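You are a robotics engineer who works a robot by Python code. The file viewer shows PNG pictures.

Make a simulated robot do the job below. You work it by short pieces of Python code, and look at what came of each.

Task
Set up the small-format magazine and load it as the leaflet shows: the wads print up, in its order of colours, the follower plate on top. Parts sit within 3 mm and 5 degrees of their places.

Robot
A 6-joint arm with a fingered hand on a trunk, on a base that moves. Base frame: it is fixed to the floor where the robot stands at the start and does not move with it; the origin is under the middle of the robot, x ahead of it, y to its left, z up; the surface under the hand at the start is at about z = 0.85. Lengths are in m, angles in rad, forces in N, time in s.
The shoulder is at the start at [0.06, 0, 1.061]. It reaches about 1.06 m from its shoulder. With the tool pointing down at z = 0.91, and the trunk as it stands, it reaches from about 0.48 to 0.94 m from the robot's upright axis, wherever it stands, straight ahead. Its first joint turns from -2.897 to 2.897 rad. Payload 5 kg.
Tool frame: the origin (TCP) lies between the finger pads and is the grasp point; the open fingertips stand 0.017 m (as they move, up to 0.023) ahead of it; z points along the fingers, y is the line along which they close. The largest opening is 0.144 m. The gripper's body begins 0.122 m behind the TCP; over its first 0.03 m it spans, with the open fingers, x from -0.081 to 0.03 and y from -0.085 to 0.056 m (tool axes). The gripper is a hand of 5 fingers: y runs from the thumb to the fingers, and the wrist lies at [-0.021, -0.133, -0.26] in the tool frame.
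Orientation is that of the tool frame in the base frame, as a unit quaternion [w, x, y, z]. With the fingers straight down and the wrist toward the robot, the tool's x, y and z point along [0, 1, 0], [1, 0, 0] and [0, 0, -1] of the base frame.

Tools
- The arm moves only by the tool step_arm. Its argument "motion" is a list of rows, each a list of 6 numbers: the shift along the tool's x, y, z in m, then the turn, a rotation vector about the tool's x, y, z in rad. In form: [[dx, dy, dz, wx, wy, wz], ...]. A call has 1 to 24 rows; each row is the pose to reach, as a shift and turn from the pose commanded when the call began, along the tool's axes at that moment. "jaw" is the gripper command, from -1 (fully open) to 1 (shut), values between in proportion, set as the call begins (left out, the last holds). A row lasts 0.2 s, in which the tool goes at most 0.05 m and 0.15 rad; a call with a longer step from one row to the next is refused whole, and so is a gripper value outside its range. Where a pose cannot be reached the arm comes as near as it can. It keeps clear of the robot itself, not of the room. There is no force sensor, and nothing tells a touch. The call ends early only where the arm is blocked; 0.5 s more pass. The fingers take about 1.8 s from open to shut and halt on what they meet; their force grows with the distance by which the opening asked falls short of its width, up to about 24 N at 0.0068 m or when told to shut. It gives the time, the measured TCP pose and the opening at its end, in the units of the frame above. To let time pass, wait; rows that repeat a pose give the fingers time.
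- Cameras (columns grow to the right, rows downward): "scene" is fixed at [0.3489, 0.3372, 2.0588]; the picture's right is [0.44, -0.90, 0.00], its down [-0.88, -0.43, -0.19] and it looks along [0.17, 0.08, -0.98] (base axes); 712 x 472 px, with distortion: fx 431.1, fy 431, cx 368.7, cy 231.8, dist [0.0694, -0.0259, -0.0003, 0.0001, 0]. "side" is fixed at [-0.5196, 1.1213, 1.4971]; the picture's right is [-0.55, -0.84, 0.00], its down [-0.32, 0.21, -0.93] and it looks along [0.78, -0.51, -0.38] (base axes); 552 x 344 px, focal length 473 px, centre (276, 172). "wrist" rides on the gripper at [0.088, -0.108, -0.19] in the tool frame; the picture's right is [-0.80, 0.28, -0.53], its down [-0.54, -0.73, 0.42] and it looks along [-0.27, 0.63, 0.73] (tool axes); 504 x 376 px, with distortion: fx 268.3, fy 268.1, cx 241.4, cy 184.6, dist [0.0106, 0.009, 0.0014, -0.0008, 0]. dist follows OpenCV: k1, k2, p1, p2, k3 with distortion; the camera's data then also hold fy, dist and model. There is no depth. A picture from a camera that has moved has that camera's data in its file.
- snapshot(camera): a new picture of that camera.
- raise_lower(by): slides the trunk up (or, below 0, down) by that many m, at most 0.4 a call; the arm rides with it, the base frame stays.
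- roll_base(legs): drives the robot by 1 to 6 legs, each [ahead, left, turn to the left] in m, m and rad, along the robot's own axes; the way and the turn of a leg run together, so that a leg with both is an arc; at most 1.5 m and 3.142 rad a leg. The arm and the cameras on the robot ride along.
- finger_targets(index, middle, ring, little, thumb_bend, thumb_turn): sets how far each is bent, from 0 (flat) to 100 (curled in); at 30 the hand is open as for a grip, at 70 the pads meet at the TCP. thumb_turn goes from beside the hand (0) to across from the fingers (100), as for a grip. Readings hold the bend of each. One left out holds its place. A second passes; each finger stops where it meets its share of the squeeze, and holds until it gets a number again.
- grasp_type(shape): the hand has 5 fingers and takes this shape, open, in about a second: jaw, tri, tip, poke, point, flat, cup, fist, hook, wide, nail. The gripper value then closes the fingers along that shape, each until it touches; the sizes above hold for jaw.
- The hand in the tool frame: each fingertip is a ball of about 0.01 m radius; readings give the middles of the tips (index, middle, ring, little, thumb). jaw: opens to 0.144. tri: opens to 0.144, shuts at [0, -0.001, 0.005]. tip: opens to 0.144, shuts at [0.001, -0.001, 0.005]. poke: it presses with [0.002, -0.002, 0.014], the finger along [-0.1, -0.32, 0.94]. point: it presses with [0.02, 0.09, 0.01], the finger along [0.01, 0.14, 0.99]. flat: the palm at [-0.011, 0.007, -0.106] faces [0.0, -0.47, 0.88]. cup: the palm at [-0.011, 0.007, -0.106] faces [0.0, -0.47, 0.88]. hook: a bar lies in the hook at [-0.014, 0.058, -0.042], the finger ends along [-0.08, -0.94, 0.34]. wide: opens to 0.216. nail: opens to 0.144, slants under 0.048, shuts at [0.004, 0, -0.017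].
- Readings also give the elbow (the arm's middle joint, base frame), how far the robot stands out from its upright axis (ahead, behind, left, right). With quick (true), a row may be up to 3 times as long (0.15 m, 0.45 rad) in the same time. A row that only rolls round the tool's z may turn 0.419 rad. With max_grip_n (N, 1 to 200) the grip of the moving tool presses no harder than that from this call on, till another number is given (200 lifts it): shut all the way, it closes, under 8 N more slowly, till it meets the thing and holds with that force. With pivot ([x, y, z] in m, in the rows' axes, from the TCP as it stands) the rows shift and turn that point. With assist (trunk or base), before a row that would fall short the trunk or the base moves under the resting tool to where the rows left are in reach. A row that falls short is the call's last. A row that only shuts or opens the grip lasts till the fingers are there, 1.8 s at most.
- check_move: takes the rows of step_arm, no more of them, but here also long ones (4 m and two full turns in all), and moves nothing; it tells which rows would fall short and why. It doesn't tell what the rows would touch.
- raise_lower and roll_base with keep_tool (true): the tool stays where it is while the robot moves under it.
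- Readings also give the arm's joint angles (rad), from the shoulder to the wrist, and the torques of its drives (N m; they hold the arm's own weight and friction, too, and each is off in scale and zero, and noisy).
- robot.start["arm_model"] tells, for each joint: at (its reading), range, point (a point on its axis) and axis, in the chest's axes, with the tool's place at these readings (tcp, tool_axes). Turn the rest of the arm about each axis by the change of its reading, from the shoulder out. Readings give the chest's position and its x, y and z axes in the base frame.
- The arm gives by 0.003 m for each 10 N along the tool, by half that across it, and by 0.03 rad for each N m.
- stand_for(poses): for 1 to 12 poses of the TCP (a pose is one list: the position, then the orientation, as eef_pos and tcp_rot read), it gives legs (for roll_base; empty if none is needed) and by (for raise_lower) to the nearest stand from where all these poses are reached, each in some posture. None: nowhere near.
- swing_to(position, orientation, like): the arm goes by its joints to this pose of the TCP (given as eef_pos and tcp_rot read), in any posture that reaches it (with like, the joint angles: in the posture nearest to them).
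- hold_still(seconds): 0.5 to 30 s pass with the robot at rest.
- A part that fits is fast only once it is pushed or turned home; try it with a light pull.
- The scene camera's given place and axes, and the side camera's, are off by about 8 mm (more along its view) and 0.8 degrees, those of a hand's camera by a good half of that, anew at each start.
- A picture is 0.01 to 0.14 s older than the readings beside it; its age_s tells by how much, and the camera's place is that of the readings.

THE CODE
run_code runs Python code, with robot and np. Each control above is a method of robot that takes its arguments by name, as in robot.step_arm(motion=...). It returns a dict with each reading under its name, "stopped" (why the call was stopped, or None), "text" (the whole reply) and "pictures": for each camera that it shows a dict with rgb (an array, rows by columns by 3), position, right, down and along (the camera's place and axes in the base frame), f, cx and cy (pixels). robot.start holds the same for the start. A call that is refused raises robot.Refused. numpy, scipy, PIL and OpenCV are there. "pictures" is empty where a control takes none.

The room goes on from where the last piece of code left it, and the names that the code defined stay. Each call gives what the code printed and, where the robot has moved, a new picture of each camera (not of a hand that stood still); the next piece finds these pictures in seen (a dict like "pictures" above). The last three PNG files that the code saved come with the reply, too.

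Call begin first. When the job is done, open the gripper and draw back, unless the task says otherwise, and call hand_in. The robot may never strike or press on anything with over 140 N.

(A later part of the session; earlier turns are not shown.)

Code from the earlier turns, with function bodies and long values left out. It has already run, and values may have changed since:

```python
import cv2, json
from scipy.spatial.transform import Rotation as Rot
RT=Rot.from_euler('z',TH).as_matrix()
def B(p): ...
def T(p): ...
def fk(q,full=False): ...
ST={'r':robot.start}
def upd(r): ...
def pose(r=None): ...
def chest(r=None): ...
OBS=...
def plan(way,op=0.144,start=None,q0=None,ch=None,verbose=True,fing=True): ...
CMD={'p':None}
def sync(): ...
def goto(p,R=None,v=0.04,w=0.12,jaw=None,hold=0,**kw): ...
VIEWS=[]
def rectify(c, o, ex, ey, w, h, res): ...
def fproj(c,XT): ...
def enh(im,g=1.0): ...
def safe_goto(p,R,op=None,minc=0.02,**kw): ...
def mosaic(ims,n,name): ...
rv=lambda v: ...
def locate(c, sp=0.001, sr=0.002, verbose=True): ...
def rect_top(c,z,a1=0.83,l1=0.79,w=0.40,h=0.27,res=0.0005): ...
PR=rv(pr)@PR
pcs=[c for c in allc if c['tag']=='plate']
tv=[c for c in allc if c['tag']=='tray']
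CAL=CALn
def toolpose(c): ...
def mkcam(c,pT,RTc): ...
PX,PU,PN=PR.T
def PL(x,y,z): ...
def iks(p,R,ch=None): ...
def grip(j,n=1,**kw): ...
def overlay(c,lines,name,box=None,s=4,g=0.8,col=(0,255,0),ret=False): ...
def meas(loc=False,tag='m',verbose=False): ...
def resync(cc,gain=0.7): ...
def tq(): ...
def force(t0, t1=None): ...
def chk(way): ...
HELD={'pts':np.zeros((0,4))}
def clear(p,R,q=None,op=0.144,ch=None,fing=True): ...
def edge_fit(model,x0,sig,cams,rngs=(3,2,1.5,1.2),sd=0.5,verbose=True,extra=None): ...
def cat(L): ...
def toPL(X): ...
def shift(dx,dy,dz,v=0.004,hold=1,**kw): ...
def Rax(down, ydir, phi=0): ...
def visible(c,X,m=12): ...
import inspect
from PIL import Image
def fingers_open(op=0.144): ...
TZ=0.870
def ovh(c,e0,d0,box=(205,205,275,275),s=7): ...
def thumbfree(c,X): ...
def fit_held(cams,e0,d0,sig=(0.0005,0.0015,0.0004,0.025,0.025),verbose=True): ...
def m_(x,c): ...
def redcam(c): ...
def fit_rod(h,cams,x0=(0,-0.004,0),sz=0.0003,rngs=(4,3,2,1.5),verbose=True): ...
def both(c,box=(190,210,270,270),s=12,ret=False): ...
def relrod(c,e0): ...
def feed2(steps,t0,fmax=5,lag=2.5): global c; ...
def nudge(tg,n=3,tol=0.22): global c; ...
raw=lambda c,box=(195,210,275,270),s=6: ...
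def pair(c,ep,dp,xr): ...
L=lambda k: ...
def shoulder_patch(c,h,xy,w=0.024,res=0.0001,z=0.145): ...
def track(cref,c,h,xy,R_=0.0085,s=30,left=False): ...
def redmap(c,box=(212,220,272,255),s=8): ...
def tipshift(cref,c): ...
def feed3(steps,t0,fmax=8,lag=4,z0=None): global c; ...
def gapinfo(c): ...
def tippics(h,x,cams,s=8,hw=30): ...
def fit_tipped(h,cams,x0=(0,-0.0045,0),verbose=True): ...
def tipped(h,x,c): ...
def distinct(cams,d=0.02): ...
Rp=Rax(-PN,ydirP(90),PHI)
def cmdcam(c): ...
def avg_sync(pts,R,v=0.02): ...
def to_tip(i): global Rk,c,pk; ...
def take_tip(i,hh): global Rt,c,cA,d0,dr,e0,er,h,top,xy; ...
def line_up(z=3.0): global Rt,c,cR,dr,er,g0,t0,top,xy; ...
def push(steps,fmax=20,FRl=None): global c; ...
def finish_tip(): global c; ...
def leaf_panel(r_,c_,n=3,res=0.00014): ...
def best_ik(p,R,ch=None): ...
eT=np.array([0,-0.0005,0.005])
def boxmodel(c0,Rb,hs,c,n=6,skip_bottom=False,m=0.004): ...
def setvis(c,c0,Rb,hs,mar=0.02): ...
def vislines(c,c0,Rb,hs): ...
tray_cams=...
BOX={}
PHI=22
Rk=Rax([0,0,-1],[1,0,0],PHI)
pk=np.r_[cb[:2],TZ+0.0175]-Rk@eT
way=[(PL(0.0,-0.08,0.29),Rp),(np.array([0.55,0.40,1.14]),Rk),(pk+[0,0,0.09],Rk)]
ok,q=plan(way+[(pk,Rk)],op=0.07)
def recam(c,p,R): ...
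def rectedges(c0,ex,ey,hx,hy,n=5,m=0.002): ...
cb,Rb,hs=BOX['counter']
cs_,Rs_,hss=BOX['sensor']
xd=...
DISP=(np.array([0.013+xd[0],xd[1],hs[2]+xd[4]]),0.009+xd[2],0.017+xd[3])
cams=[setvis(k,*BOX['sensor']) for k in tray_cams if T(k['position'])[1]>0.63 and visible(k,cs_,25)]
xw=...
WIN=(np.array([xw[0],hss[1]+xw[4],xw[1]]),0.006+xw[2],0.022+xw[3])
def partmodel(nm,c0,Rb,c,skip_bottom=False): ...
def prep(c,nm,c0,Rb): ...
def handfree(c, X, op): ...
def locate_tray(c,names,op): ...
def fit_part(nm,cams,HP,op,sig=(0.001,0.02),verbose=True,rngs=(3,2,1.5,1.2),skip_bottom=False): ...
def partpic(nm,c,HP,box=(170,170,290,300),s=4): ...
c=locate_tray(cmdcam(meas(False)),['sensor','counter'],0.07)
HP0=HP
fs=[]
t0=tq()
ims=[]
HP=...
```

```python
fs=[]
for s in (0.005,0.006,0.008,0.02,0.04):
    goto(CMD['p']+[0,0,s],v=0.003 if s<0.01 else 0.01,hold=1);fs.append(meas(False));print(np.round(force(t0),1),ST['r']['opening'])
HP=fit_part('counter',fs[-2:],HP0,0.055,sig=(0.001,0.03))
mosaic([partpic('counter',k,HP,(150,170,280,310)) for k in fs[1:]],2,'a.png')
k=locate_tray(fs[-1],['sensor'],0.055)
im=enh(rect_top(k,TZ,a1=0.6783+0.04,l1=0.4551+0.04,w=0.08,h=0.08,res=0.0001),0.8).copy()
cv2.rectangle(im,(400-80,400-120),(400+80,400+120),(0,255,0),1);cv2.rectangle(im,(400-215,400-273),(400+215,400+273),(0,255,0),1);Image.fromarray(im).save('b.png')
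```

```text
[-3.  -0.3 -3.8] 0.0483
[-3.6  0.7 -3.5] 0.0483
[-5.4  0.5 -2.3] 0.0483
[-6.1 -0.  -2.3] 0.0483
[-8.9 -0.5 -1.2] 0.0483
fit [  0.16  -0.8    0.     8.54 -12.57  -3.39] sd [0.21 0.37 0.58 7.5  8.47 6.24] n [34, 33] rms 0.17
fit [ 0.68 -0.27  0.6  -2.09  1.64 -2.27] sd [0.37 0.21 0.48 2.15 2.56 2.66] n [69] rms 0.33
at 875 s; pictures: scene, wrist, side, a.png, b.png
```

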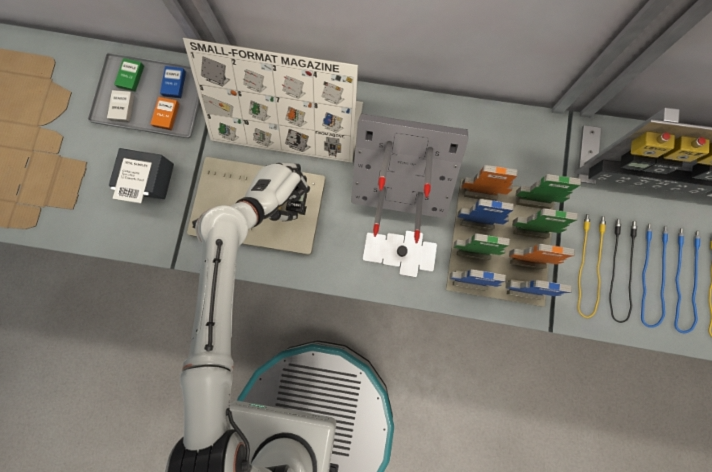

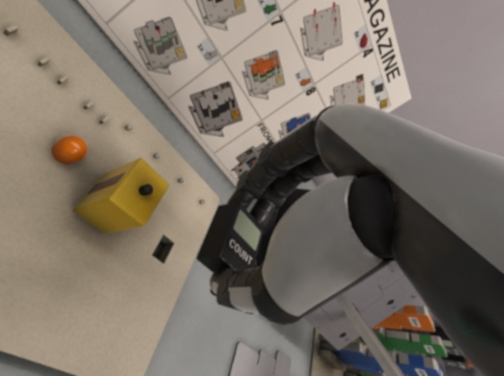

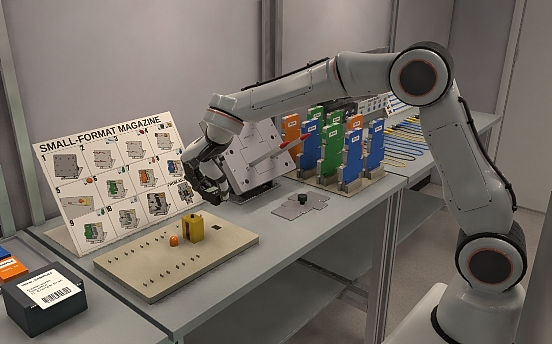

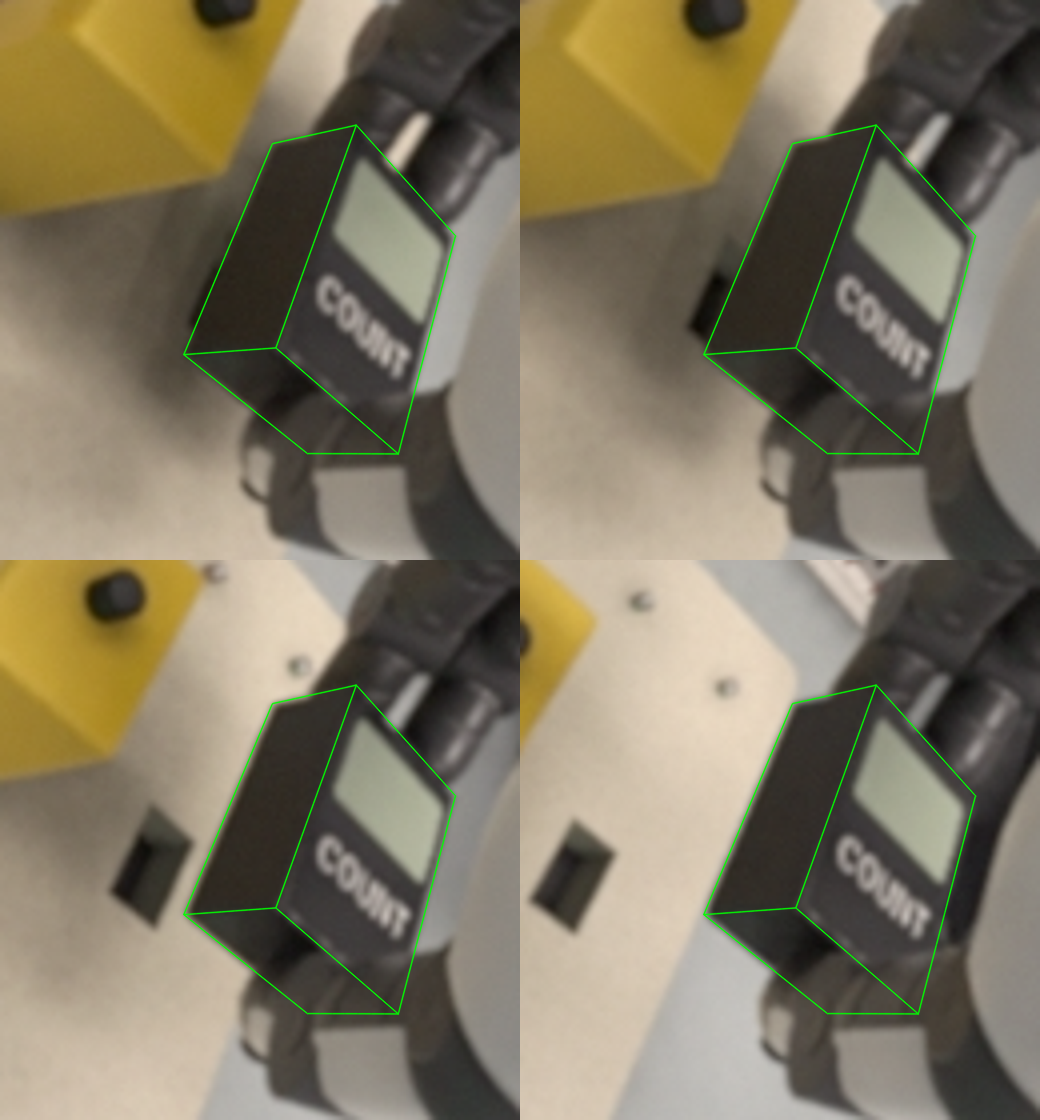

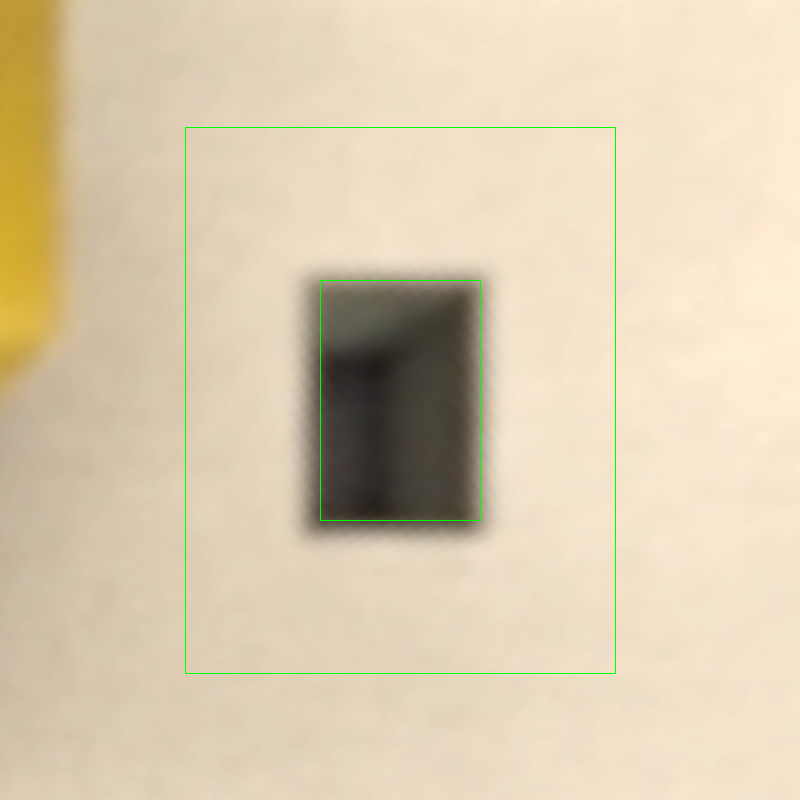

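```python
pl_cams=list(pcs)+[locate(v,verbose=False) for v in distinct([v for v in VIEWS[150:] if v['tag']=='m' and abs(toPL(toolpose(v)[0])[0])<0.12 and toPL(toolpose(v)[0])[2]>0.1],0.03)]
RH={};ims=[]
for nm,X0 in (('L',-0.1008),('R',0.1008)):
    cs=[dict(k,mask=True,thr=0.01) for k in pl_cams if visible(k,PL(X0,0.0788,0),20)]
    def mod(x,c):
        Rz=rv(PN*x[4]);return rectedges(PL(X0+x[0],0.0788+x[1],0),Rz@PX,Rz@PU,0.0085+x[2],0.0125+x[3])
    x=edge_fit(mod,np.zeros(5),[0.002,0.002,0.001,0.001,0.02],cs);RH[nm]=np.array([X0+x[0],0.0788+x[1]]);print(nm,RH[nm],17+2000*x[2],25+2000*x[3])
    for k in cs[:4]:
        im=enh(rectify(k,PL(RH[nm][0]-0.016,RH[nm][1]+0.02,0),PX,-PU,0.032,0.04,0.0001),0.8).copy();cv2.rectangle(im,(160-85,200-125),(160+85,200+125),(0,255,0),1);ims.append(im)
mosaic(ims,4,'a.png')
del OBS['counter']
HELD['pts']=np.array([np.r_[HP[0]+HP[1]@np.array([sx*0.022,sy*0.016,sz]),0.007] for sx in (-1,0,1) for sy in (-1,1) for sz in (-0.007,0.007)])
Mp=np.array([PU,-PX,PN]).T   # part axes (a,l,up) on the plate
Rt=Mp@HP[1].T;eB=HP[0]-HP[1][:,2]*BOX['counter'][2][2]
for z in (0.25,0.15,0.05,0.0):
    p=PL(*RH['L'],z)-Rt@eB+(-PX*0.0)
    print(z,[ (np.round(q,2),{k:v for k,v in clear(p,Rt,q,0.055).items() if v[0]<0.03}) for q in iks(p,Rt)])
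print(np.round(ST['r']['joint angles'],2))
```

```text
fit [ 0.63  0.21 -0.17 -0.33  1.36] sd [0.04 0.05 0.04 0.05 5.16] n [20, 20, 20, 20, 20, 20, 20, 11, 20, 20, 20, 20, 20, 20] rms 0.23
L [-0.1002  0.079 ] 16.66914011911738 24.3434497611339
fit [ 0.79  0.22 -0.25 -0.31  2.96] sd [0.05 0.04 0.05 0.04 5.28] n [10, 20, 20, 18, 20, 20, 20, 20, 20, 20, 20, 20, 20, 20, 14, 15, 20, 20, 12, 20, 20, 20, 14, 20, 20, 20, 16, 15, 17] rms 0.19
R [0.1016 0.079 ] 16.509862930315858 24.3767752336602
0.25 [(array([ 0.03, -0.3 ,  0.  ,  2.16,  0.85, -0.48, -0.78]), {}), (array([ 0.03, -0.3 ,  0.  ,  2.16, -2.54,  0.48,  2.12]), {})]
0.15 [(array([ 0.02, -0.02,  0.  ,  2.05,  0.71, -0.64, -0.53]), {'rod_ul': (0.021, 29)}), (array([ 0.02, -0.02,  0.  ,  2.05, -2.76,  0.64,  2.28]), {'rod_ul': (0.021, 29)})]
0.05 [(array([ 0.02,  0.25,  0.  ,  1.88,  0.67, -0.75, -0.42]), {'rod_ul': (0.008, 27)}), (array([ 0.02,  0.25,  0.  ,  1.88, -2.86,  0.75,  2.34]), {'rod_ul': (0.008, 27)})]
0.0 [(array([ 0.02,  0.39,  0.  ,  1.77,  0.66, -0.78, -0.39]), {'plate': (-0.001, 30), 'rod_ul': (0.008, 27)})]
[-0.29  0.36  0.    1.6  -0.96  0.85  0.38]
at 875 s; pictures: a.png
```

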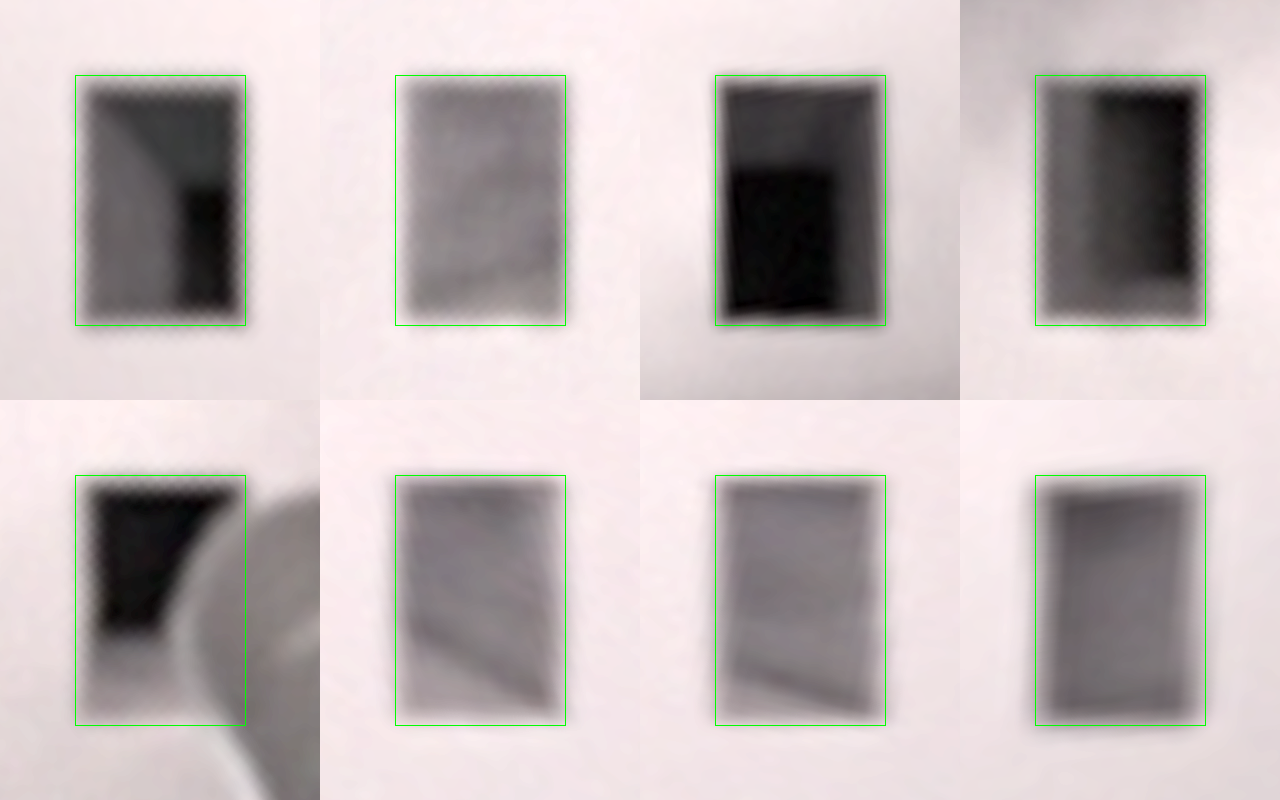

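```python
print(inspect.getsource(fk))
def fkT(q):
    c_,Rc=chest();r=fk(q);return c_+Rc@r[0],Rc@r[1]
def jpath(q0,q1,op,n=20):
    mn={};ps=[]
    for t in np.linspace(0,1,n+1):
        q=q0+(q1-q0)*t;p,R=fkT(q);ps.append((p,R))
        for k,v in clear(p,R,q,op).items():
            if k not in mn or v[0]<mn[k][0]:mn[k]=v
    print({k:v for k,v in mn.items() if v[0]<0.1});return ps
def swing(p,R,like):
    qq=Rot.from_matrix(RT@R).as_quat();r=upd(robot.swing_to(position=[float(x) for x in B(p)],orientation=[float(qq[3]),*map(float,qq[:3])],like=[float(x) for x in like]))
    CMD['p'],CMD['R']=np.array(p),R.copy();pm,Rm=pose();print('swing',r.get('stopped'),np.round((pm-p)*1000,1),np.round(r['joint angles'],2))
    if np.linalg.norm(pm-p)>0.01:sync();raise RuntimeError('swing short')
pA=np.array([0.60,0.46,1.13])
safe_goto(pA,Rk,op=0.055,v=0.03,hold=1)
pB=PL(-0.17,0.06,0.20)-Rt@eB;qB=iks(pB,Rt)[0];print(pB,qB)
ps=jpath(np.array(ST['r']['joint angles']),qB,0.055);print(np.round([p for p,R in ps[::4]],3))
```

```text
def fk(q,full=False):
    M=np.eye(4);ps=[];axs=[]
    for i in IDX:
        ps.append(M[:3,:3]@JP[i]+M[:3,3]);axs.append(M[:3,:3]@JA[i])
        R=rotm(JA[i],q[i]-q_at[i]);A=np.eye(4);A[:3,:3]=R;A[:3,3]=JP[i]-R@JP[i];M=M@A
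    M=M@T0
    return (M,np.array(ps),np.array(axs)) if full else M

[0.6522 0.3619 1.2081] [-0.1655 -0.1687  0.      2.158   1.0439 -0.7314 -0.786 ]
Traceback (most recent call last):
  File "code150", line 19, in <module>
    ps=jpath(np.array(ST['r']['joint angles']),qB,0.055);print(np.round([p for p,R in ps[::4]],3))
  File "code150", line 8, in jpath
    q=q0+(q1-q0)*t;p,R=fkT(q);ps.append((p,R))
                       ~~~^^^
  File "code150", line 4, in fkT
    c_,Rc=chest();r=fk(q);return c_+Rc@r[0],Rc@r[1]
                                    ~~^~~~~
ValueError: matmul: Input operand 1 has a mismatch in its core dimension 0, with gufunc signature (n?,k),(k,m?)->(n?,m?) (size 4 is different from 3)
at 877 s; pictures: scene, wrist, side
```

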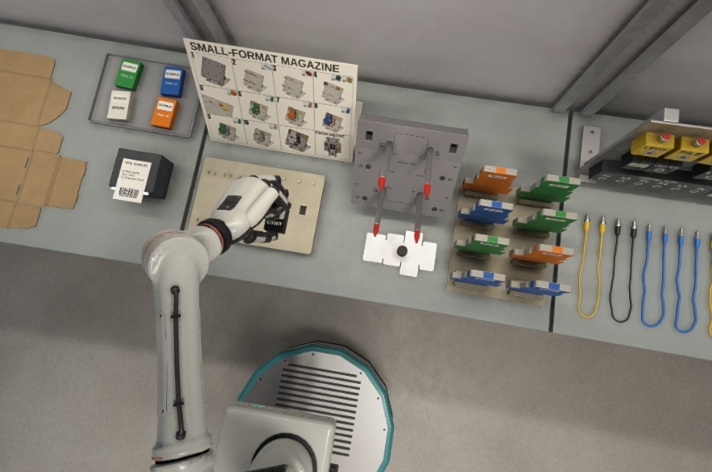

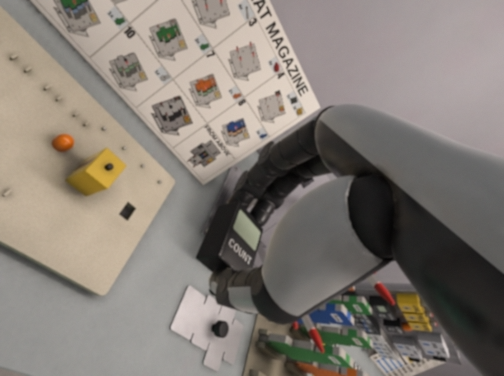

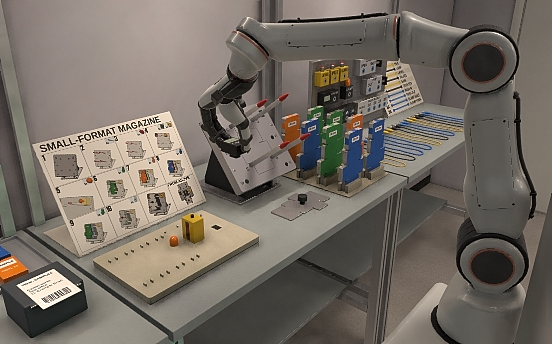

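```python
def fkT(q):
    c_,Rc=chest();M=fk(q);return c_+Rc@M[:3,3],Rc@M[:3,:3]
ps=jpath(np.array(ST['r']['joint angles']),qB,0.055);print(np.round([p for p,R in ps[::4]],3),np.round(ST['r']['joint angles'],2))
print(chk(ps[1:]))
```

```text
{'rod_ul': (0.094, 32)}
[[0.598 0.459 1.131]
 [0.615 0.519 1.114]
 [0.638 0.557 1.13 ]
 [0.665 0.546 1.168]
 [0.678 0.477 1.201]
 [0.652 0.362 1.208]] [-0.34  0.09  0.    1.57 -0.92  1.17  0.08]
every row is in reach
fingertips at the last pose, as now bent (base frame): [[0.541, 0.552, 1.228], [0.54, 0.529, 1.234], [0.438, 0.512, 1.263], [0.431, 0.496, 1.27], [0.498, 0.53, 1.175]]
at 877 s; pictures: scene, wrist, side
```

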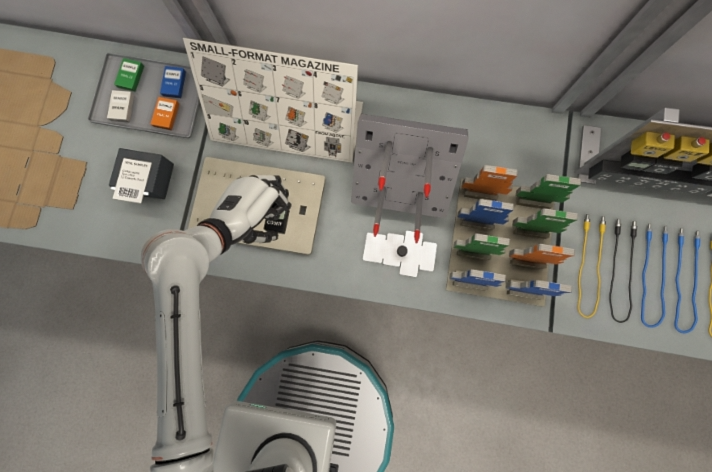

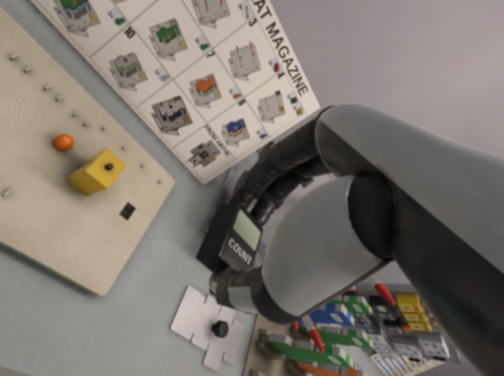

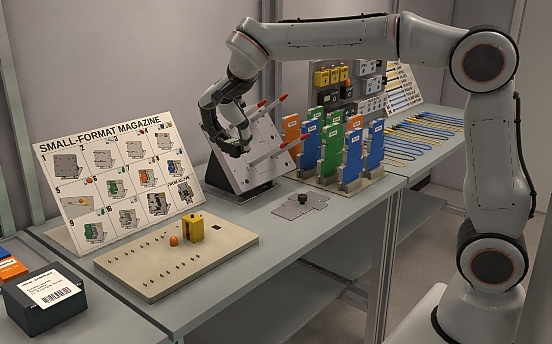

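```python
swing(pB,Rt,qB)
c=meas(True,verbose=True)
HP1=fit_part('counter',[c],HP,0.055,sig=(0.0007,0.02));print(ST['r']['opening'])
Image.fromarray(partpic('counter',c,HP1,(150,170,280,310),6)).save('a.png')
way=[(PL(-0.125,0.079,0.10)-Rt@eB,Rt),(PL(*RH['L'],0.05)-Rt@eB,Rt)];plan(way,op=0.055)
```

```text
Traceback (most recent call last):
  File "code152", line 2, in <module>
    swing(pB,Rt,qB)
    ~~~~~^^^^^^^^^^
  File "code150", line 13, in swing
    qq=Rot.from_matrix(RT@R).as_quat();r=upd(robot.swing_to(position=[float(x) for x in B(p)],orientation=[float(qq[3]),*map(float,qq[:3])],like=[float(x) for x in like]))
                                             ~~~~~~~~~~~~~~^^^^^^^^^^^^^^^^^^^^^^^^^^^^^^^^^^^^^^^^^^^^^^^^^^^^^^^^^^^^^^^^^^^^^^^^^^^^^^^^^^^^^^^^^^^^^^^^^^^^^^^^^^^^^^^
Refused: it found no way there; nothing moved
at 877 s; pictures: scene, wrist, side
```

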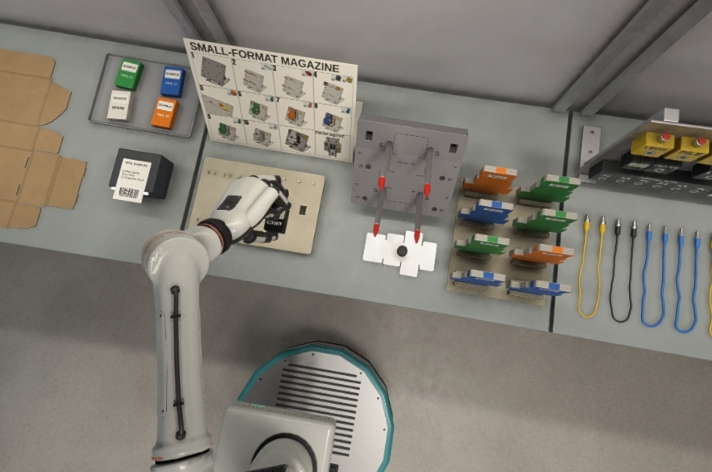

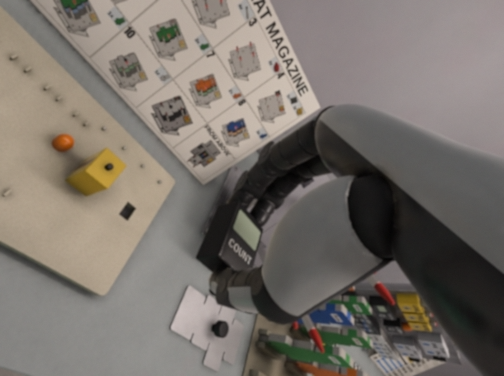

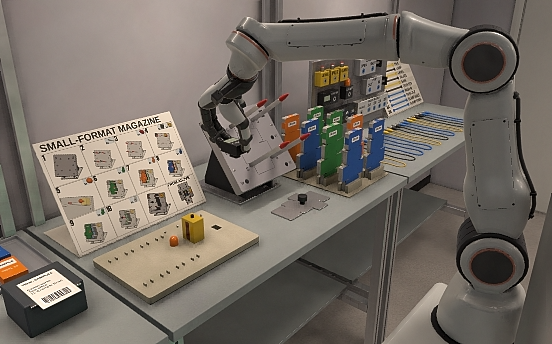

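```python
def follow(ps,hold=1):
    seq=list(ps)+[ps[-1]]*hold
    while seq:
        ch_,seq=seq[:24],seq[24:];p0,R0=CMD['p'],CMD['R']
        rows=[[float(x) for x in np.r_[R0.T@(a-p0),Rot.from_matrix(R0.T@b).as_rotvec()]] for a,b in ch_]
        r=upd(robot.step_arm(motion=rows));CMD['p'],CMD['R']=ch_[-1];pm,Rm=pose()
        print(np.round(r['joint angles'],2))
        if r.get('stopped') or np.linalg.norm(pm-CMD['p'])>0.015:
            print('SHORT',r['text']);sync();raise RuntimeError('short')
def jmove(qB,op,n=22):
    q0=np.array(ST['r']['joint angles']);ps=jpath(q0,qB,op,n);follow(ps[1:])
jmove(qB,0.055)
goto(pB,Rt,hold=1)
c=meas(True,verbose=True)
HP1=fit_part('counter',[c],HP,0.055,sig=(0.0007,0.02));print(ST['r']['opening'])
Image.fromarray(partpic('counter',c,HP1,(150,170,280,310),6)).save('a.png')
way=[(PL(-0.125,0.079,0.10)-Rt@eB,Rt),(PL(*RH['L'],0.05)-Rt@eB,Rt)];plan(way,op=0.055)
```

```text
{'rod_ul': (0.094, 32)}
[-0.17 -0.17  0.    2.16  1.04 -0.73 -0.78]
locate n=10 dp [-0.5  -0.41  0.32] dr [-0.    0.01 -0.04] rms 0.12
fit [ -0.12  -0.14   0.09   2.59 -10.01  -2.74] sd [ 0.22  0.33  0.52 12.22 11.01  9.13] n [31] rms 0.19
0.0477
ik 0.0000 dq 0.06 [-0.04  0.11  0.    1.98  0.78 -0.73 -0.53] {'rod_ul': (0.041, 27)}
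ik 0.0000 dq 0.05 [ 0.02  0.25  0.    1.88  0.67 -0.75 -0.42] {'plate': (0.049, 30), 'rod_ul': (0.008, 27)}
at 883 s; pictures: scene, wrist, side, a.png
```

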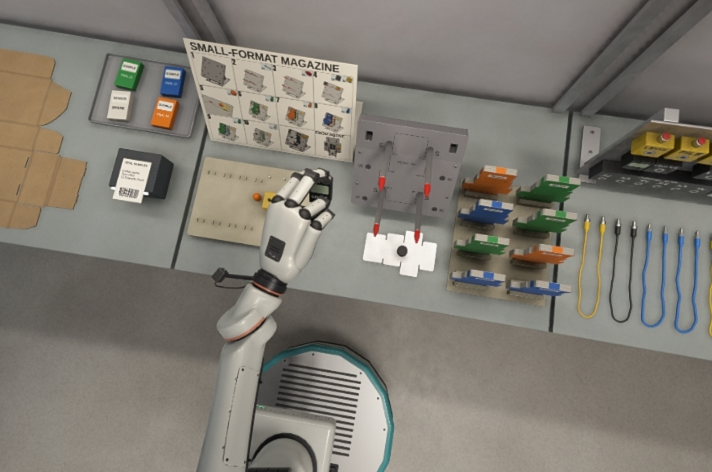

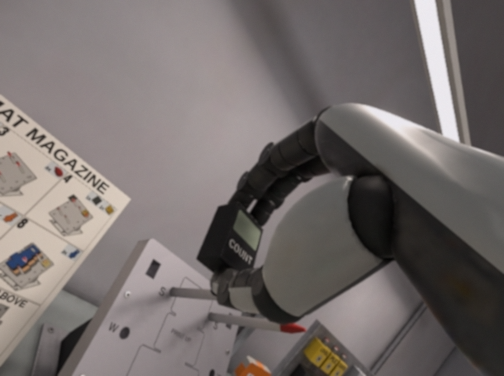

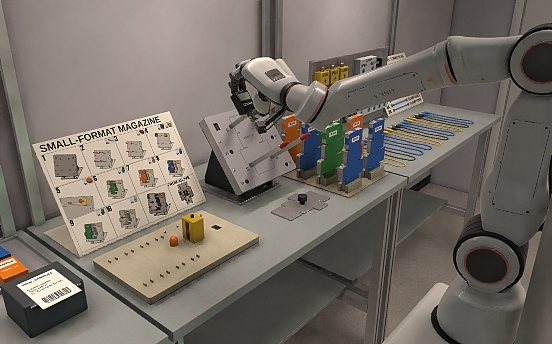

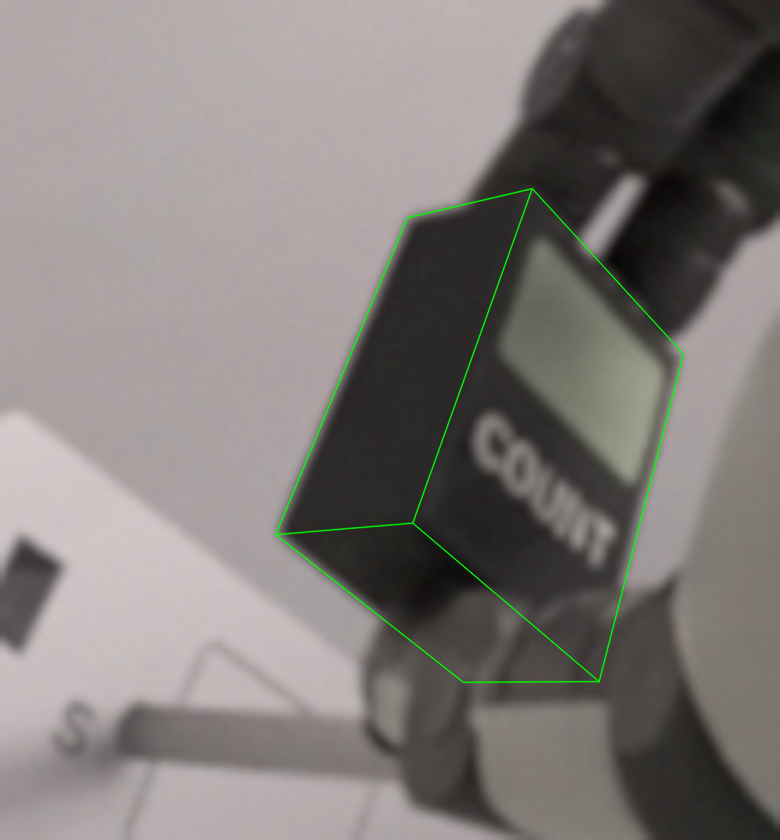

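```python
HP=(HP1[0],Rot.from_matrix([HP[1],HP1[1]]).mean().as_matrix())
Rt=Mp@HP[1].T;eB=HP[0]-HP[1][:,2]*BOX['counter'][2][2]
def pstate(c,hole):
    e=(toPL(c['tp']+c['tR']@eB)-np.r_[RH[hole],0])*1000;r_=np.degrees(Rot.from_matrix(c['tR']@HP[1]@Mp.T).as_rotvec()@PR);return np.round(e,1),np.round(r_,1)
fs=[]
for P_ in ((-0.125,0.079,0.10),(-0.105,0.079,0.06),(*RH['L'],0.04),(*RH['L'],0.025)):
    goto(PL(*P_)-Rt@eB,Rt,v=0.015,hold=1);k=meas(False);c=locate(k,verbose=True);fs.append(c);print(pstate(c,'L'),pstate(k,'L'));resync(c,0.7)
hl=lambda hole:[np.array([PL(RH[hole][0]+sx*0.0084,RH[hole][1]+sy*0.0122,0) for sx,sy in ((-1,-1),(1,-1),(1,1),(-1,1),(-1,-1))])]
mosaic([overlay(k,hl('L')+vislines(k,k['tp']+k['tR']@HP[0],k['tR']@HP[1],BOX['counter'][2]),'',(140,190,280,300),4,ret=True) for k in fs],2,'a.png')
```

```text
locate n=9 dp [-0.59  0.44  0.19] dr [ 0.01  0.01 -0.06] rms 0.11
(array([-24.7,   0.1, 101.2]), array([ 0.3, -0. ,  0.2])) (array([-24.3,   0.3, 100.6]), array([0.3, 0. , 0.2]))
locate n=7 dp [-0.77 -0.78  0.1 ] dr [ 0.03  0.02 -0.02] rms 0.09
(array([-5.6, -1.3, 60.1]), array([ 0. ,  0.4, -0.1])) (array([-6.4, -0.9, 59.5]), array([ 0. ,  0.4, -0.1]))
locate n=9 dp [-0.29 -0.03  0.22] dr [-0.03 -0.02  0.03] rms 0.14
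(array([-0. , -0. , 39.6]), array([-0.1, -0.2, -0.2])) (array([-0.1, -0. , 39.3]), array([-0.1, -0.2, -0.2]))
locate n=5 dp [0.21 0.34 0.14] dr [-0.01 -0.04 -0.05] rms 0.16
(array([ 1.6,  1. , 26. ]), array([-0.1, -0.1, -0.2])) (array([ 1.9,  0.8, 26. ]), array([-0.1, -0.1, -0.1]))
at 888 s; pictures: scene, wrist, side, a.png
```

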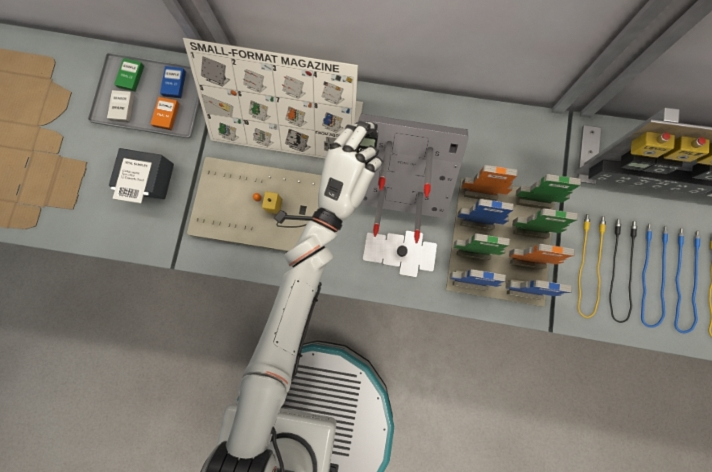

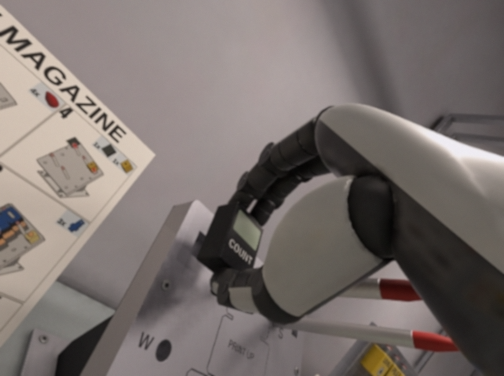

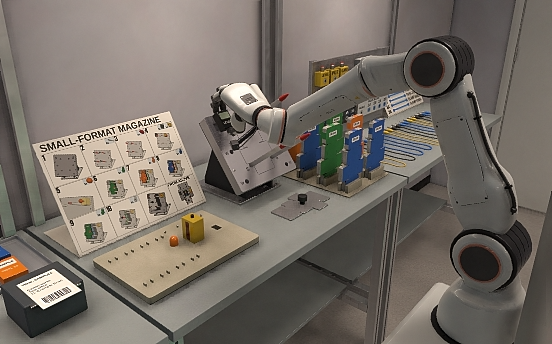

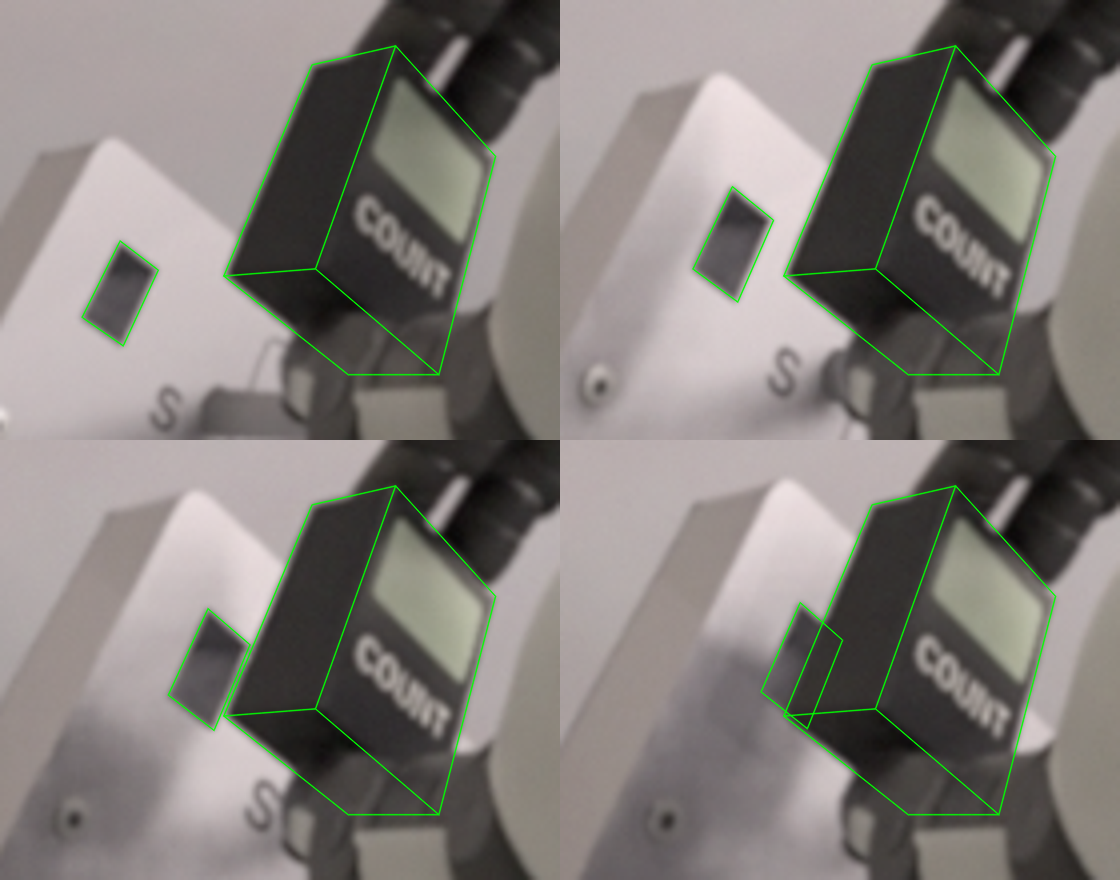

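```python
def pnudge(hole,tg,n=3,tol=0.3,gain=0.7):
    global c
    for i in range(n+1):
        c=meas(True);e,r_=pstate(c,hole);err=np.array(tg)-e;print('  ',e,r_)
        if i==n or (np.linalg.norm(err[:2])<tol and abs(err[2])<1):break
        goto(CMD['p']+PR@err*gain/1000,v=0.003,hold=1)
def pfeed(nm,hole,steps,op,fmax=8,lag=3,corr=0.4):
    global c
    out=[];z0=pstate(c,hole)[0][2];tot=0
    for s in steps:
        e=pstate(c,hole)[0];shift(-corr*np.clip(e[0],-1,1),-corr*np.clip(e[1],-1,1),-s,v=0.003);tot+=s;c=meas(True);e,r_=pstate(c,hole);F=force(t0)@PR;out.append(c)
        H_=fit_part(nm,[c],HP,op,sig=(0.0007,0.02),verbose=False,skip_bottom=True);dp=(c['tR']@(H_[0]-HP[0]))@PR*1000;dr_=np.degrees((c['tR']@Rot.from_matrix(H_[1]@HP[1].T).as_rotvec())@PR)
        print(e,r_,'F',np.round(F,1),'lag %.1f'%(e[2]-(z0-tot)),'inhand',np.round(dp,1),np.round(dr_,1),ST['r']['opening'])
        if F[2]>fmax or e[2]-(z0-tot)>lag:break
    return out
goto(PL(*RH['L'],0.018)-Rt@eB,Rt,v=0.005,hold=1)
pnudge('L',(0,0,17));t0=tq()
out=pfeed('counter','L',[2,2,1.5,1.5,1.5,1.5,2,2],0.055)
mosaic([partpic('counter',k,HP,(150,180,280,310)) for k in out[-4:]],2,'a.png')
```

```text
[-0.  -0.2 16.8] [-0.1 -0.2 -0.2]
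[ 0.4  0.4 15.1] [-0.1 -0.2 -0.2] F [ 0.6 -1.5  2.5] lag 0.3 inhand [-0.1  0.1 -0.1] [-0.5 -0.2 -0.2] 0.0477
[-0.   0.2 13. ] [-0.1 -0.2 -0.1] F [ 0.5 -1.1  1.1] lag 0.2 inhand [-0.1  0.  -0.2] [-0.5 -0.1 -0.2] 0.0477
[-0.5 -0.7 12.4] [-0.1 -0.1 -0.1] F [ 0.3 -0.4  0.5] lag 1.1 inhand [-0.1  0.1 -0.2] [-0.5 -0.1 -0.2] 0.0477
[ 0.2 -0.1 10.5] [-0.1 -0.1 -0.1] F [ 0.9 -0.5  2.4] lag 0.7 inhand [-0.2  0.  -0.2] [-0.3 -0.5 -0.1] 0.0477
[ 0.2 -0.1  8.8] [-0.2 -0.1 -0.1] F [1.7 0.1 1.9] lag 0.5 inhand [-0.2  0.  -0.2] [-0.3 -0.6 -0.1] 0.048
[ 0.1 -0.1  7.7] [-0.2 -0.1 -0.1] F [ 1.5  1.4 -2.2] lag 0.9 inhand [-0.2  0.  -0.3] [-0.2 -0.7 -0.1] 0.048
[ 0.3 -0.2  5.9] [-0.1 -0.1 -0.1] F [1.9 1.  1.6] lag 1.1 inhand [-0.2  0.  -0.3] [-0.5 -0.4 -0.1] 0.048
[-0.  -0.2  4.2] [-0.1 -0.2 -0.1] F [2.1 2.  1. ] lag 1.4 inhand [-0.2  0.1 -0.3] [-0.5 -0.5 -0.3] 0.048
at 894 s; pictures: scene, wrist, side, a.png
```

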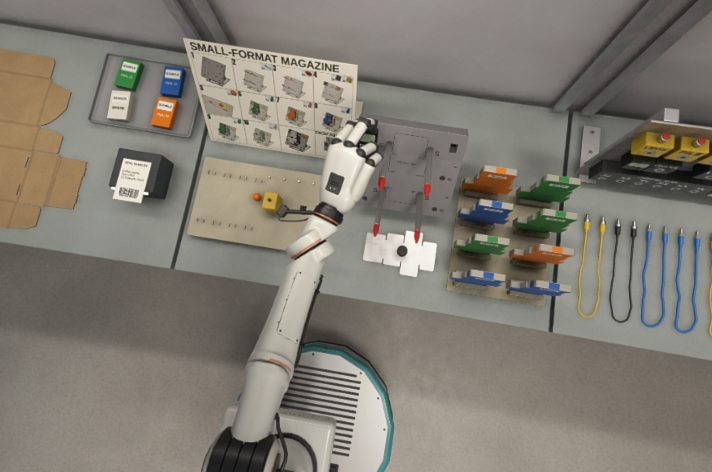

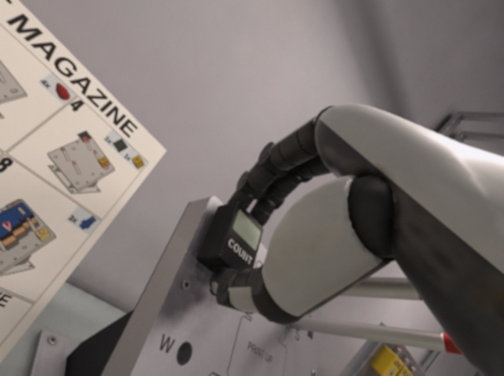

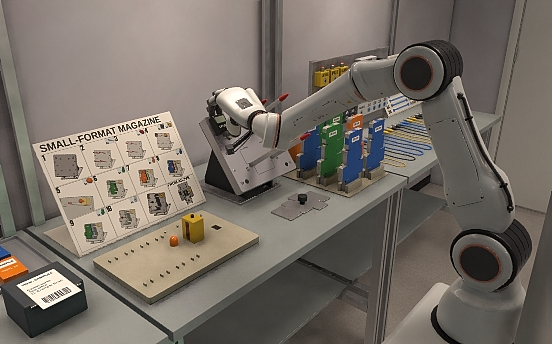

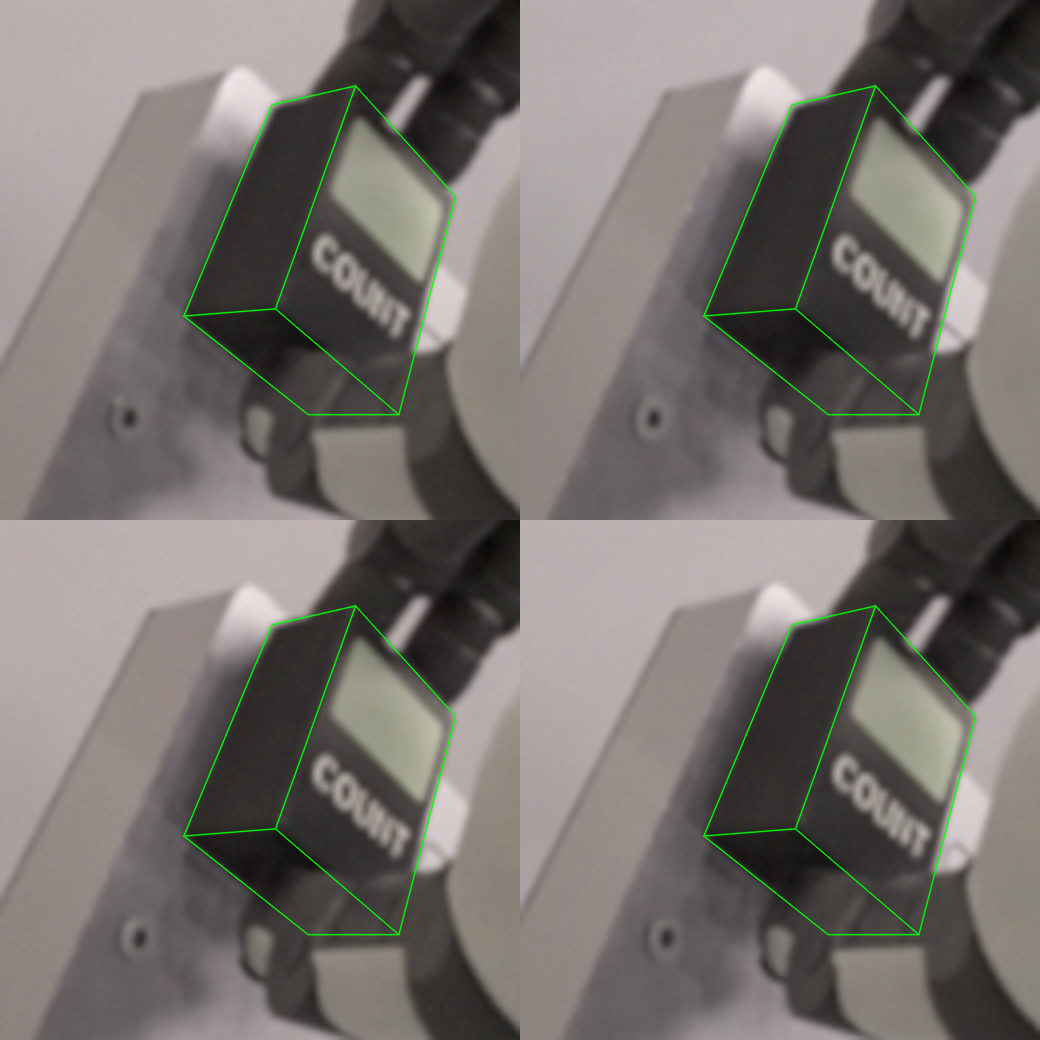

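```python
out=pfeed('counter','L',[1.5]*9,0.055,fmax=16,lag=9,corr=0.2)
mosaic([partpic('counter',k,HP,(150,180,280,310)) for k in out[-4:]],2,'a.png')
```

```text
[ 0.1 -0.1  2.3] [-0.1 -0.2 -0.1] F [1.4 0.8 1.6] lag -0.4 inhand [-0.2  0.  -0.2] [-0.3 -0.7 -0.1] 0.048
[ 0.4 -0.1  0.3] [-0.1 -0.2 -0.1] F [ 3.   2.5 -2.2] lag -0.9 inhand [-0.2  0.  -0.3] [-0.4 -0.4  0. ] 0.048
[ 0.5  0.  -0.5] [-0.2 -0.1 -0.1] F [ 2.5 -0.1  2.8] lag -0.2 inhand [-0.2  0.  -0.1] [-0.2 -0.   0.1] 0.048
[ 0.7  0.5 -0.5] [-0.1 -0.1 -0.2] F [ 4.1 -0.5  3.8] lag 1.3 inhand [ 0.  -0.1 -0. ] [-0.1  0.1  0.1] 0.048
[ 0.1  0.4 -0.2] [ 0.   0.1 -0.1] F [5.7 1.9 4.8] lag 3.1 inhand [0.2 0.  0.2] [-0.   0.1 -0. ] 0.0482
[ 0.4  0.7 -0.9] [-0.   0.2 -0.1] F [4.9 0.1 6.7] lag 3.9 inhand [ 0.3 -0.1  0.2] [0.  0.1 0.1] 0.0484
[ 0.3  0.9 -1. ] [-0.   0.1 -0.2] F [ 6.5 -0.7 10.2] lag 5.3 inhand [ 0.5 -0.2  0.3] [-0.2  0.1  0.1] 0.0484
[ 0.2  1.3 -1.4] [ 0.1  0.1 -0.2] F [ 6.2 -1.4 15.5] lag 6.4 inhand [ 0.8 -0.4  0.4] [0.1 0.1 0.1] 0.0485
[-0.5  1.3 -1.1] [ 0.2  0.2 -0.3] F [ 5.7 -1.9 18.9] lag 8.2 inhand [ 0.9 -0.4  0.5] [-0.   0.3  0.1] 0.0484
at 899 s; pictures: scene, wrist, side, a.png
```

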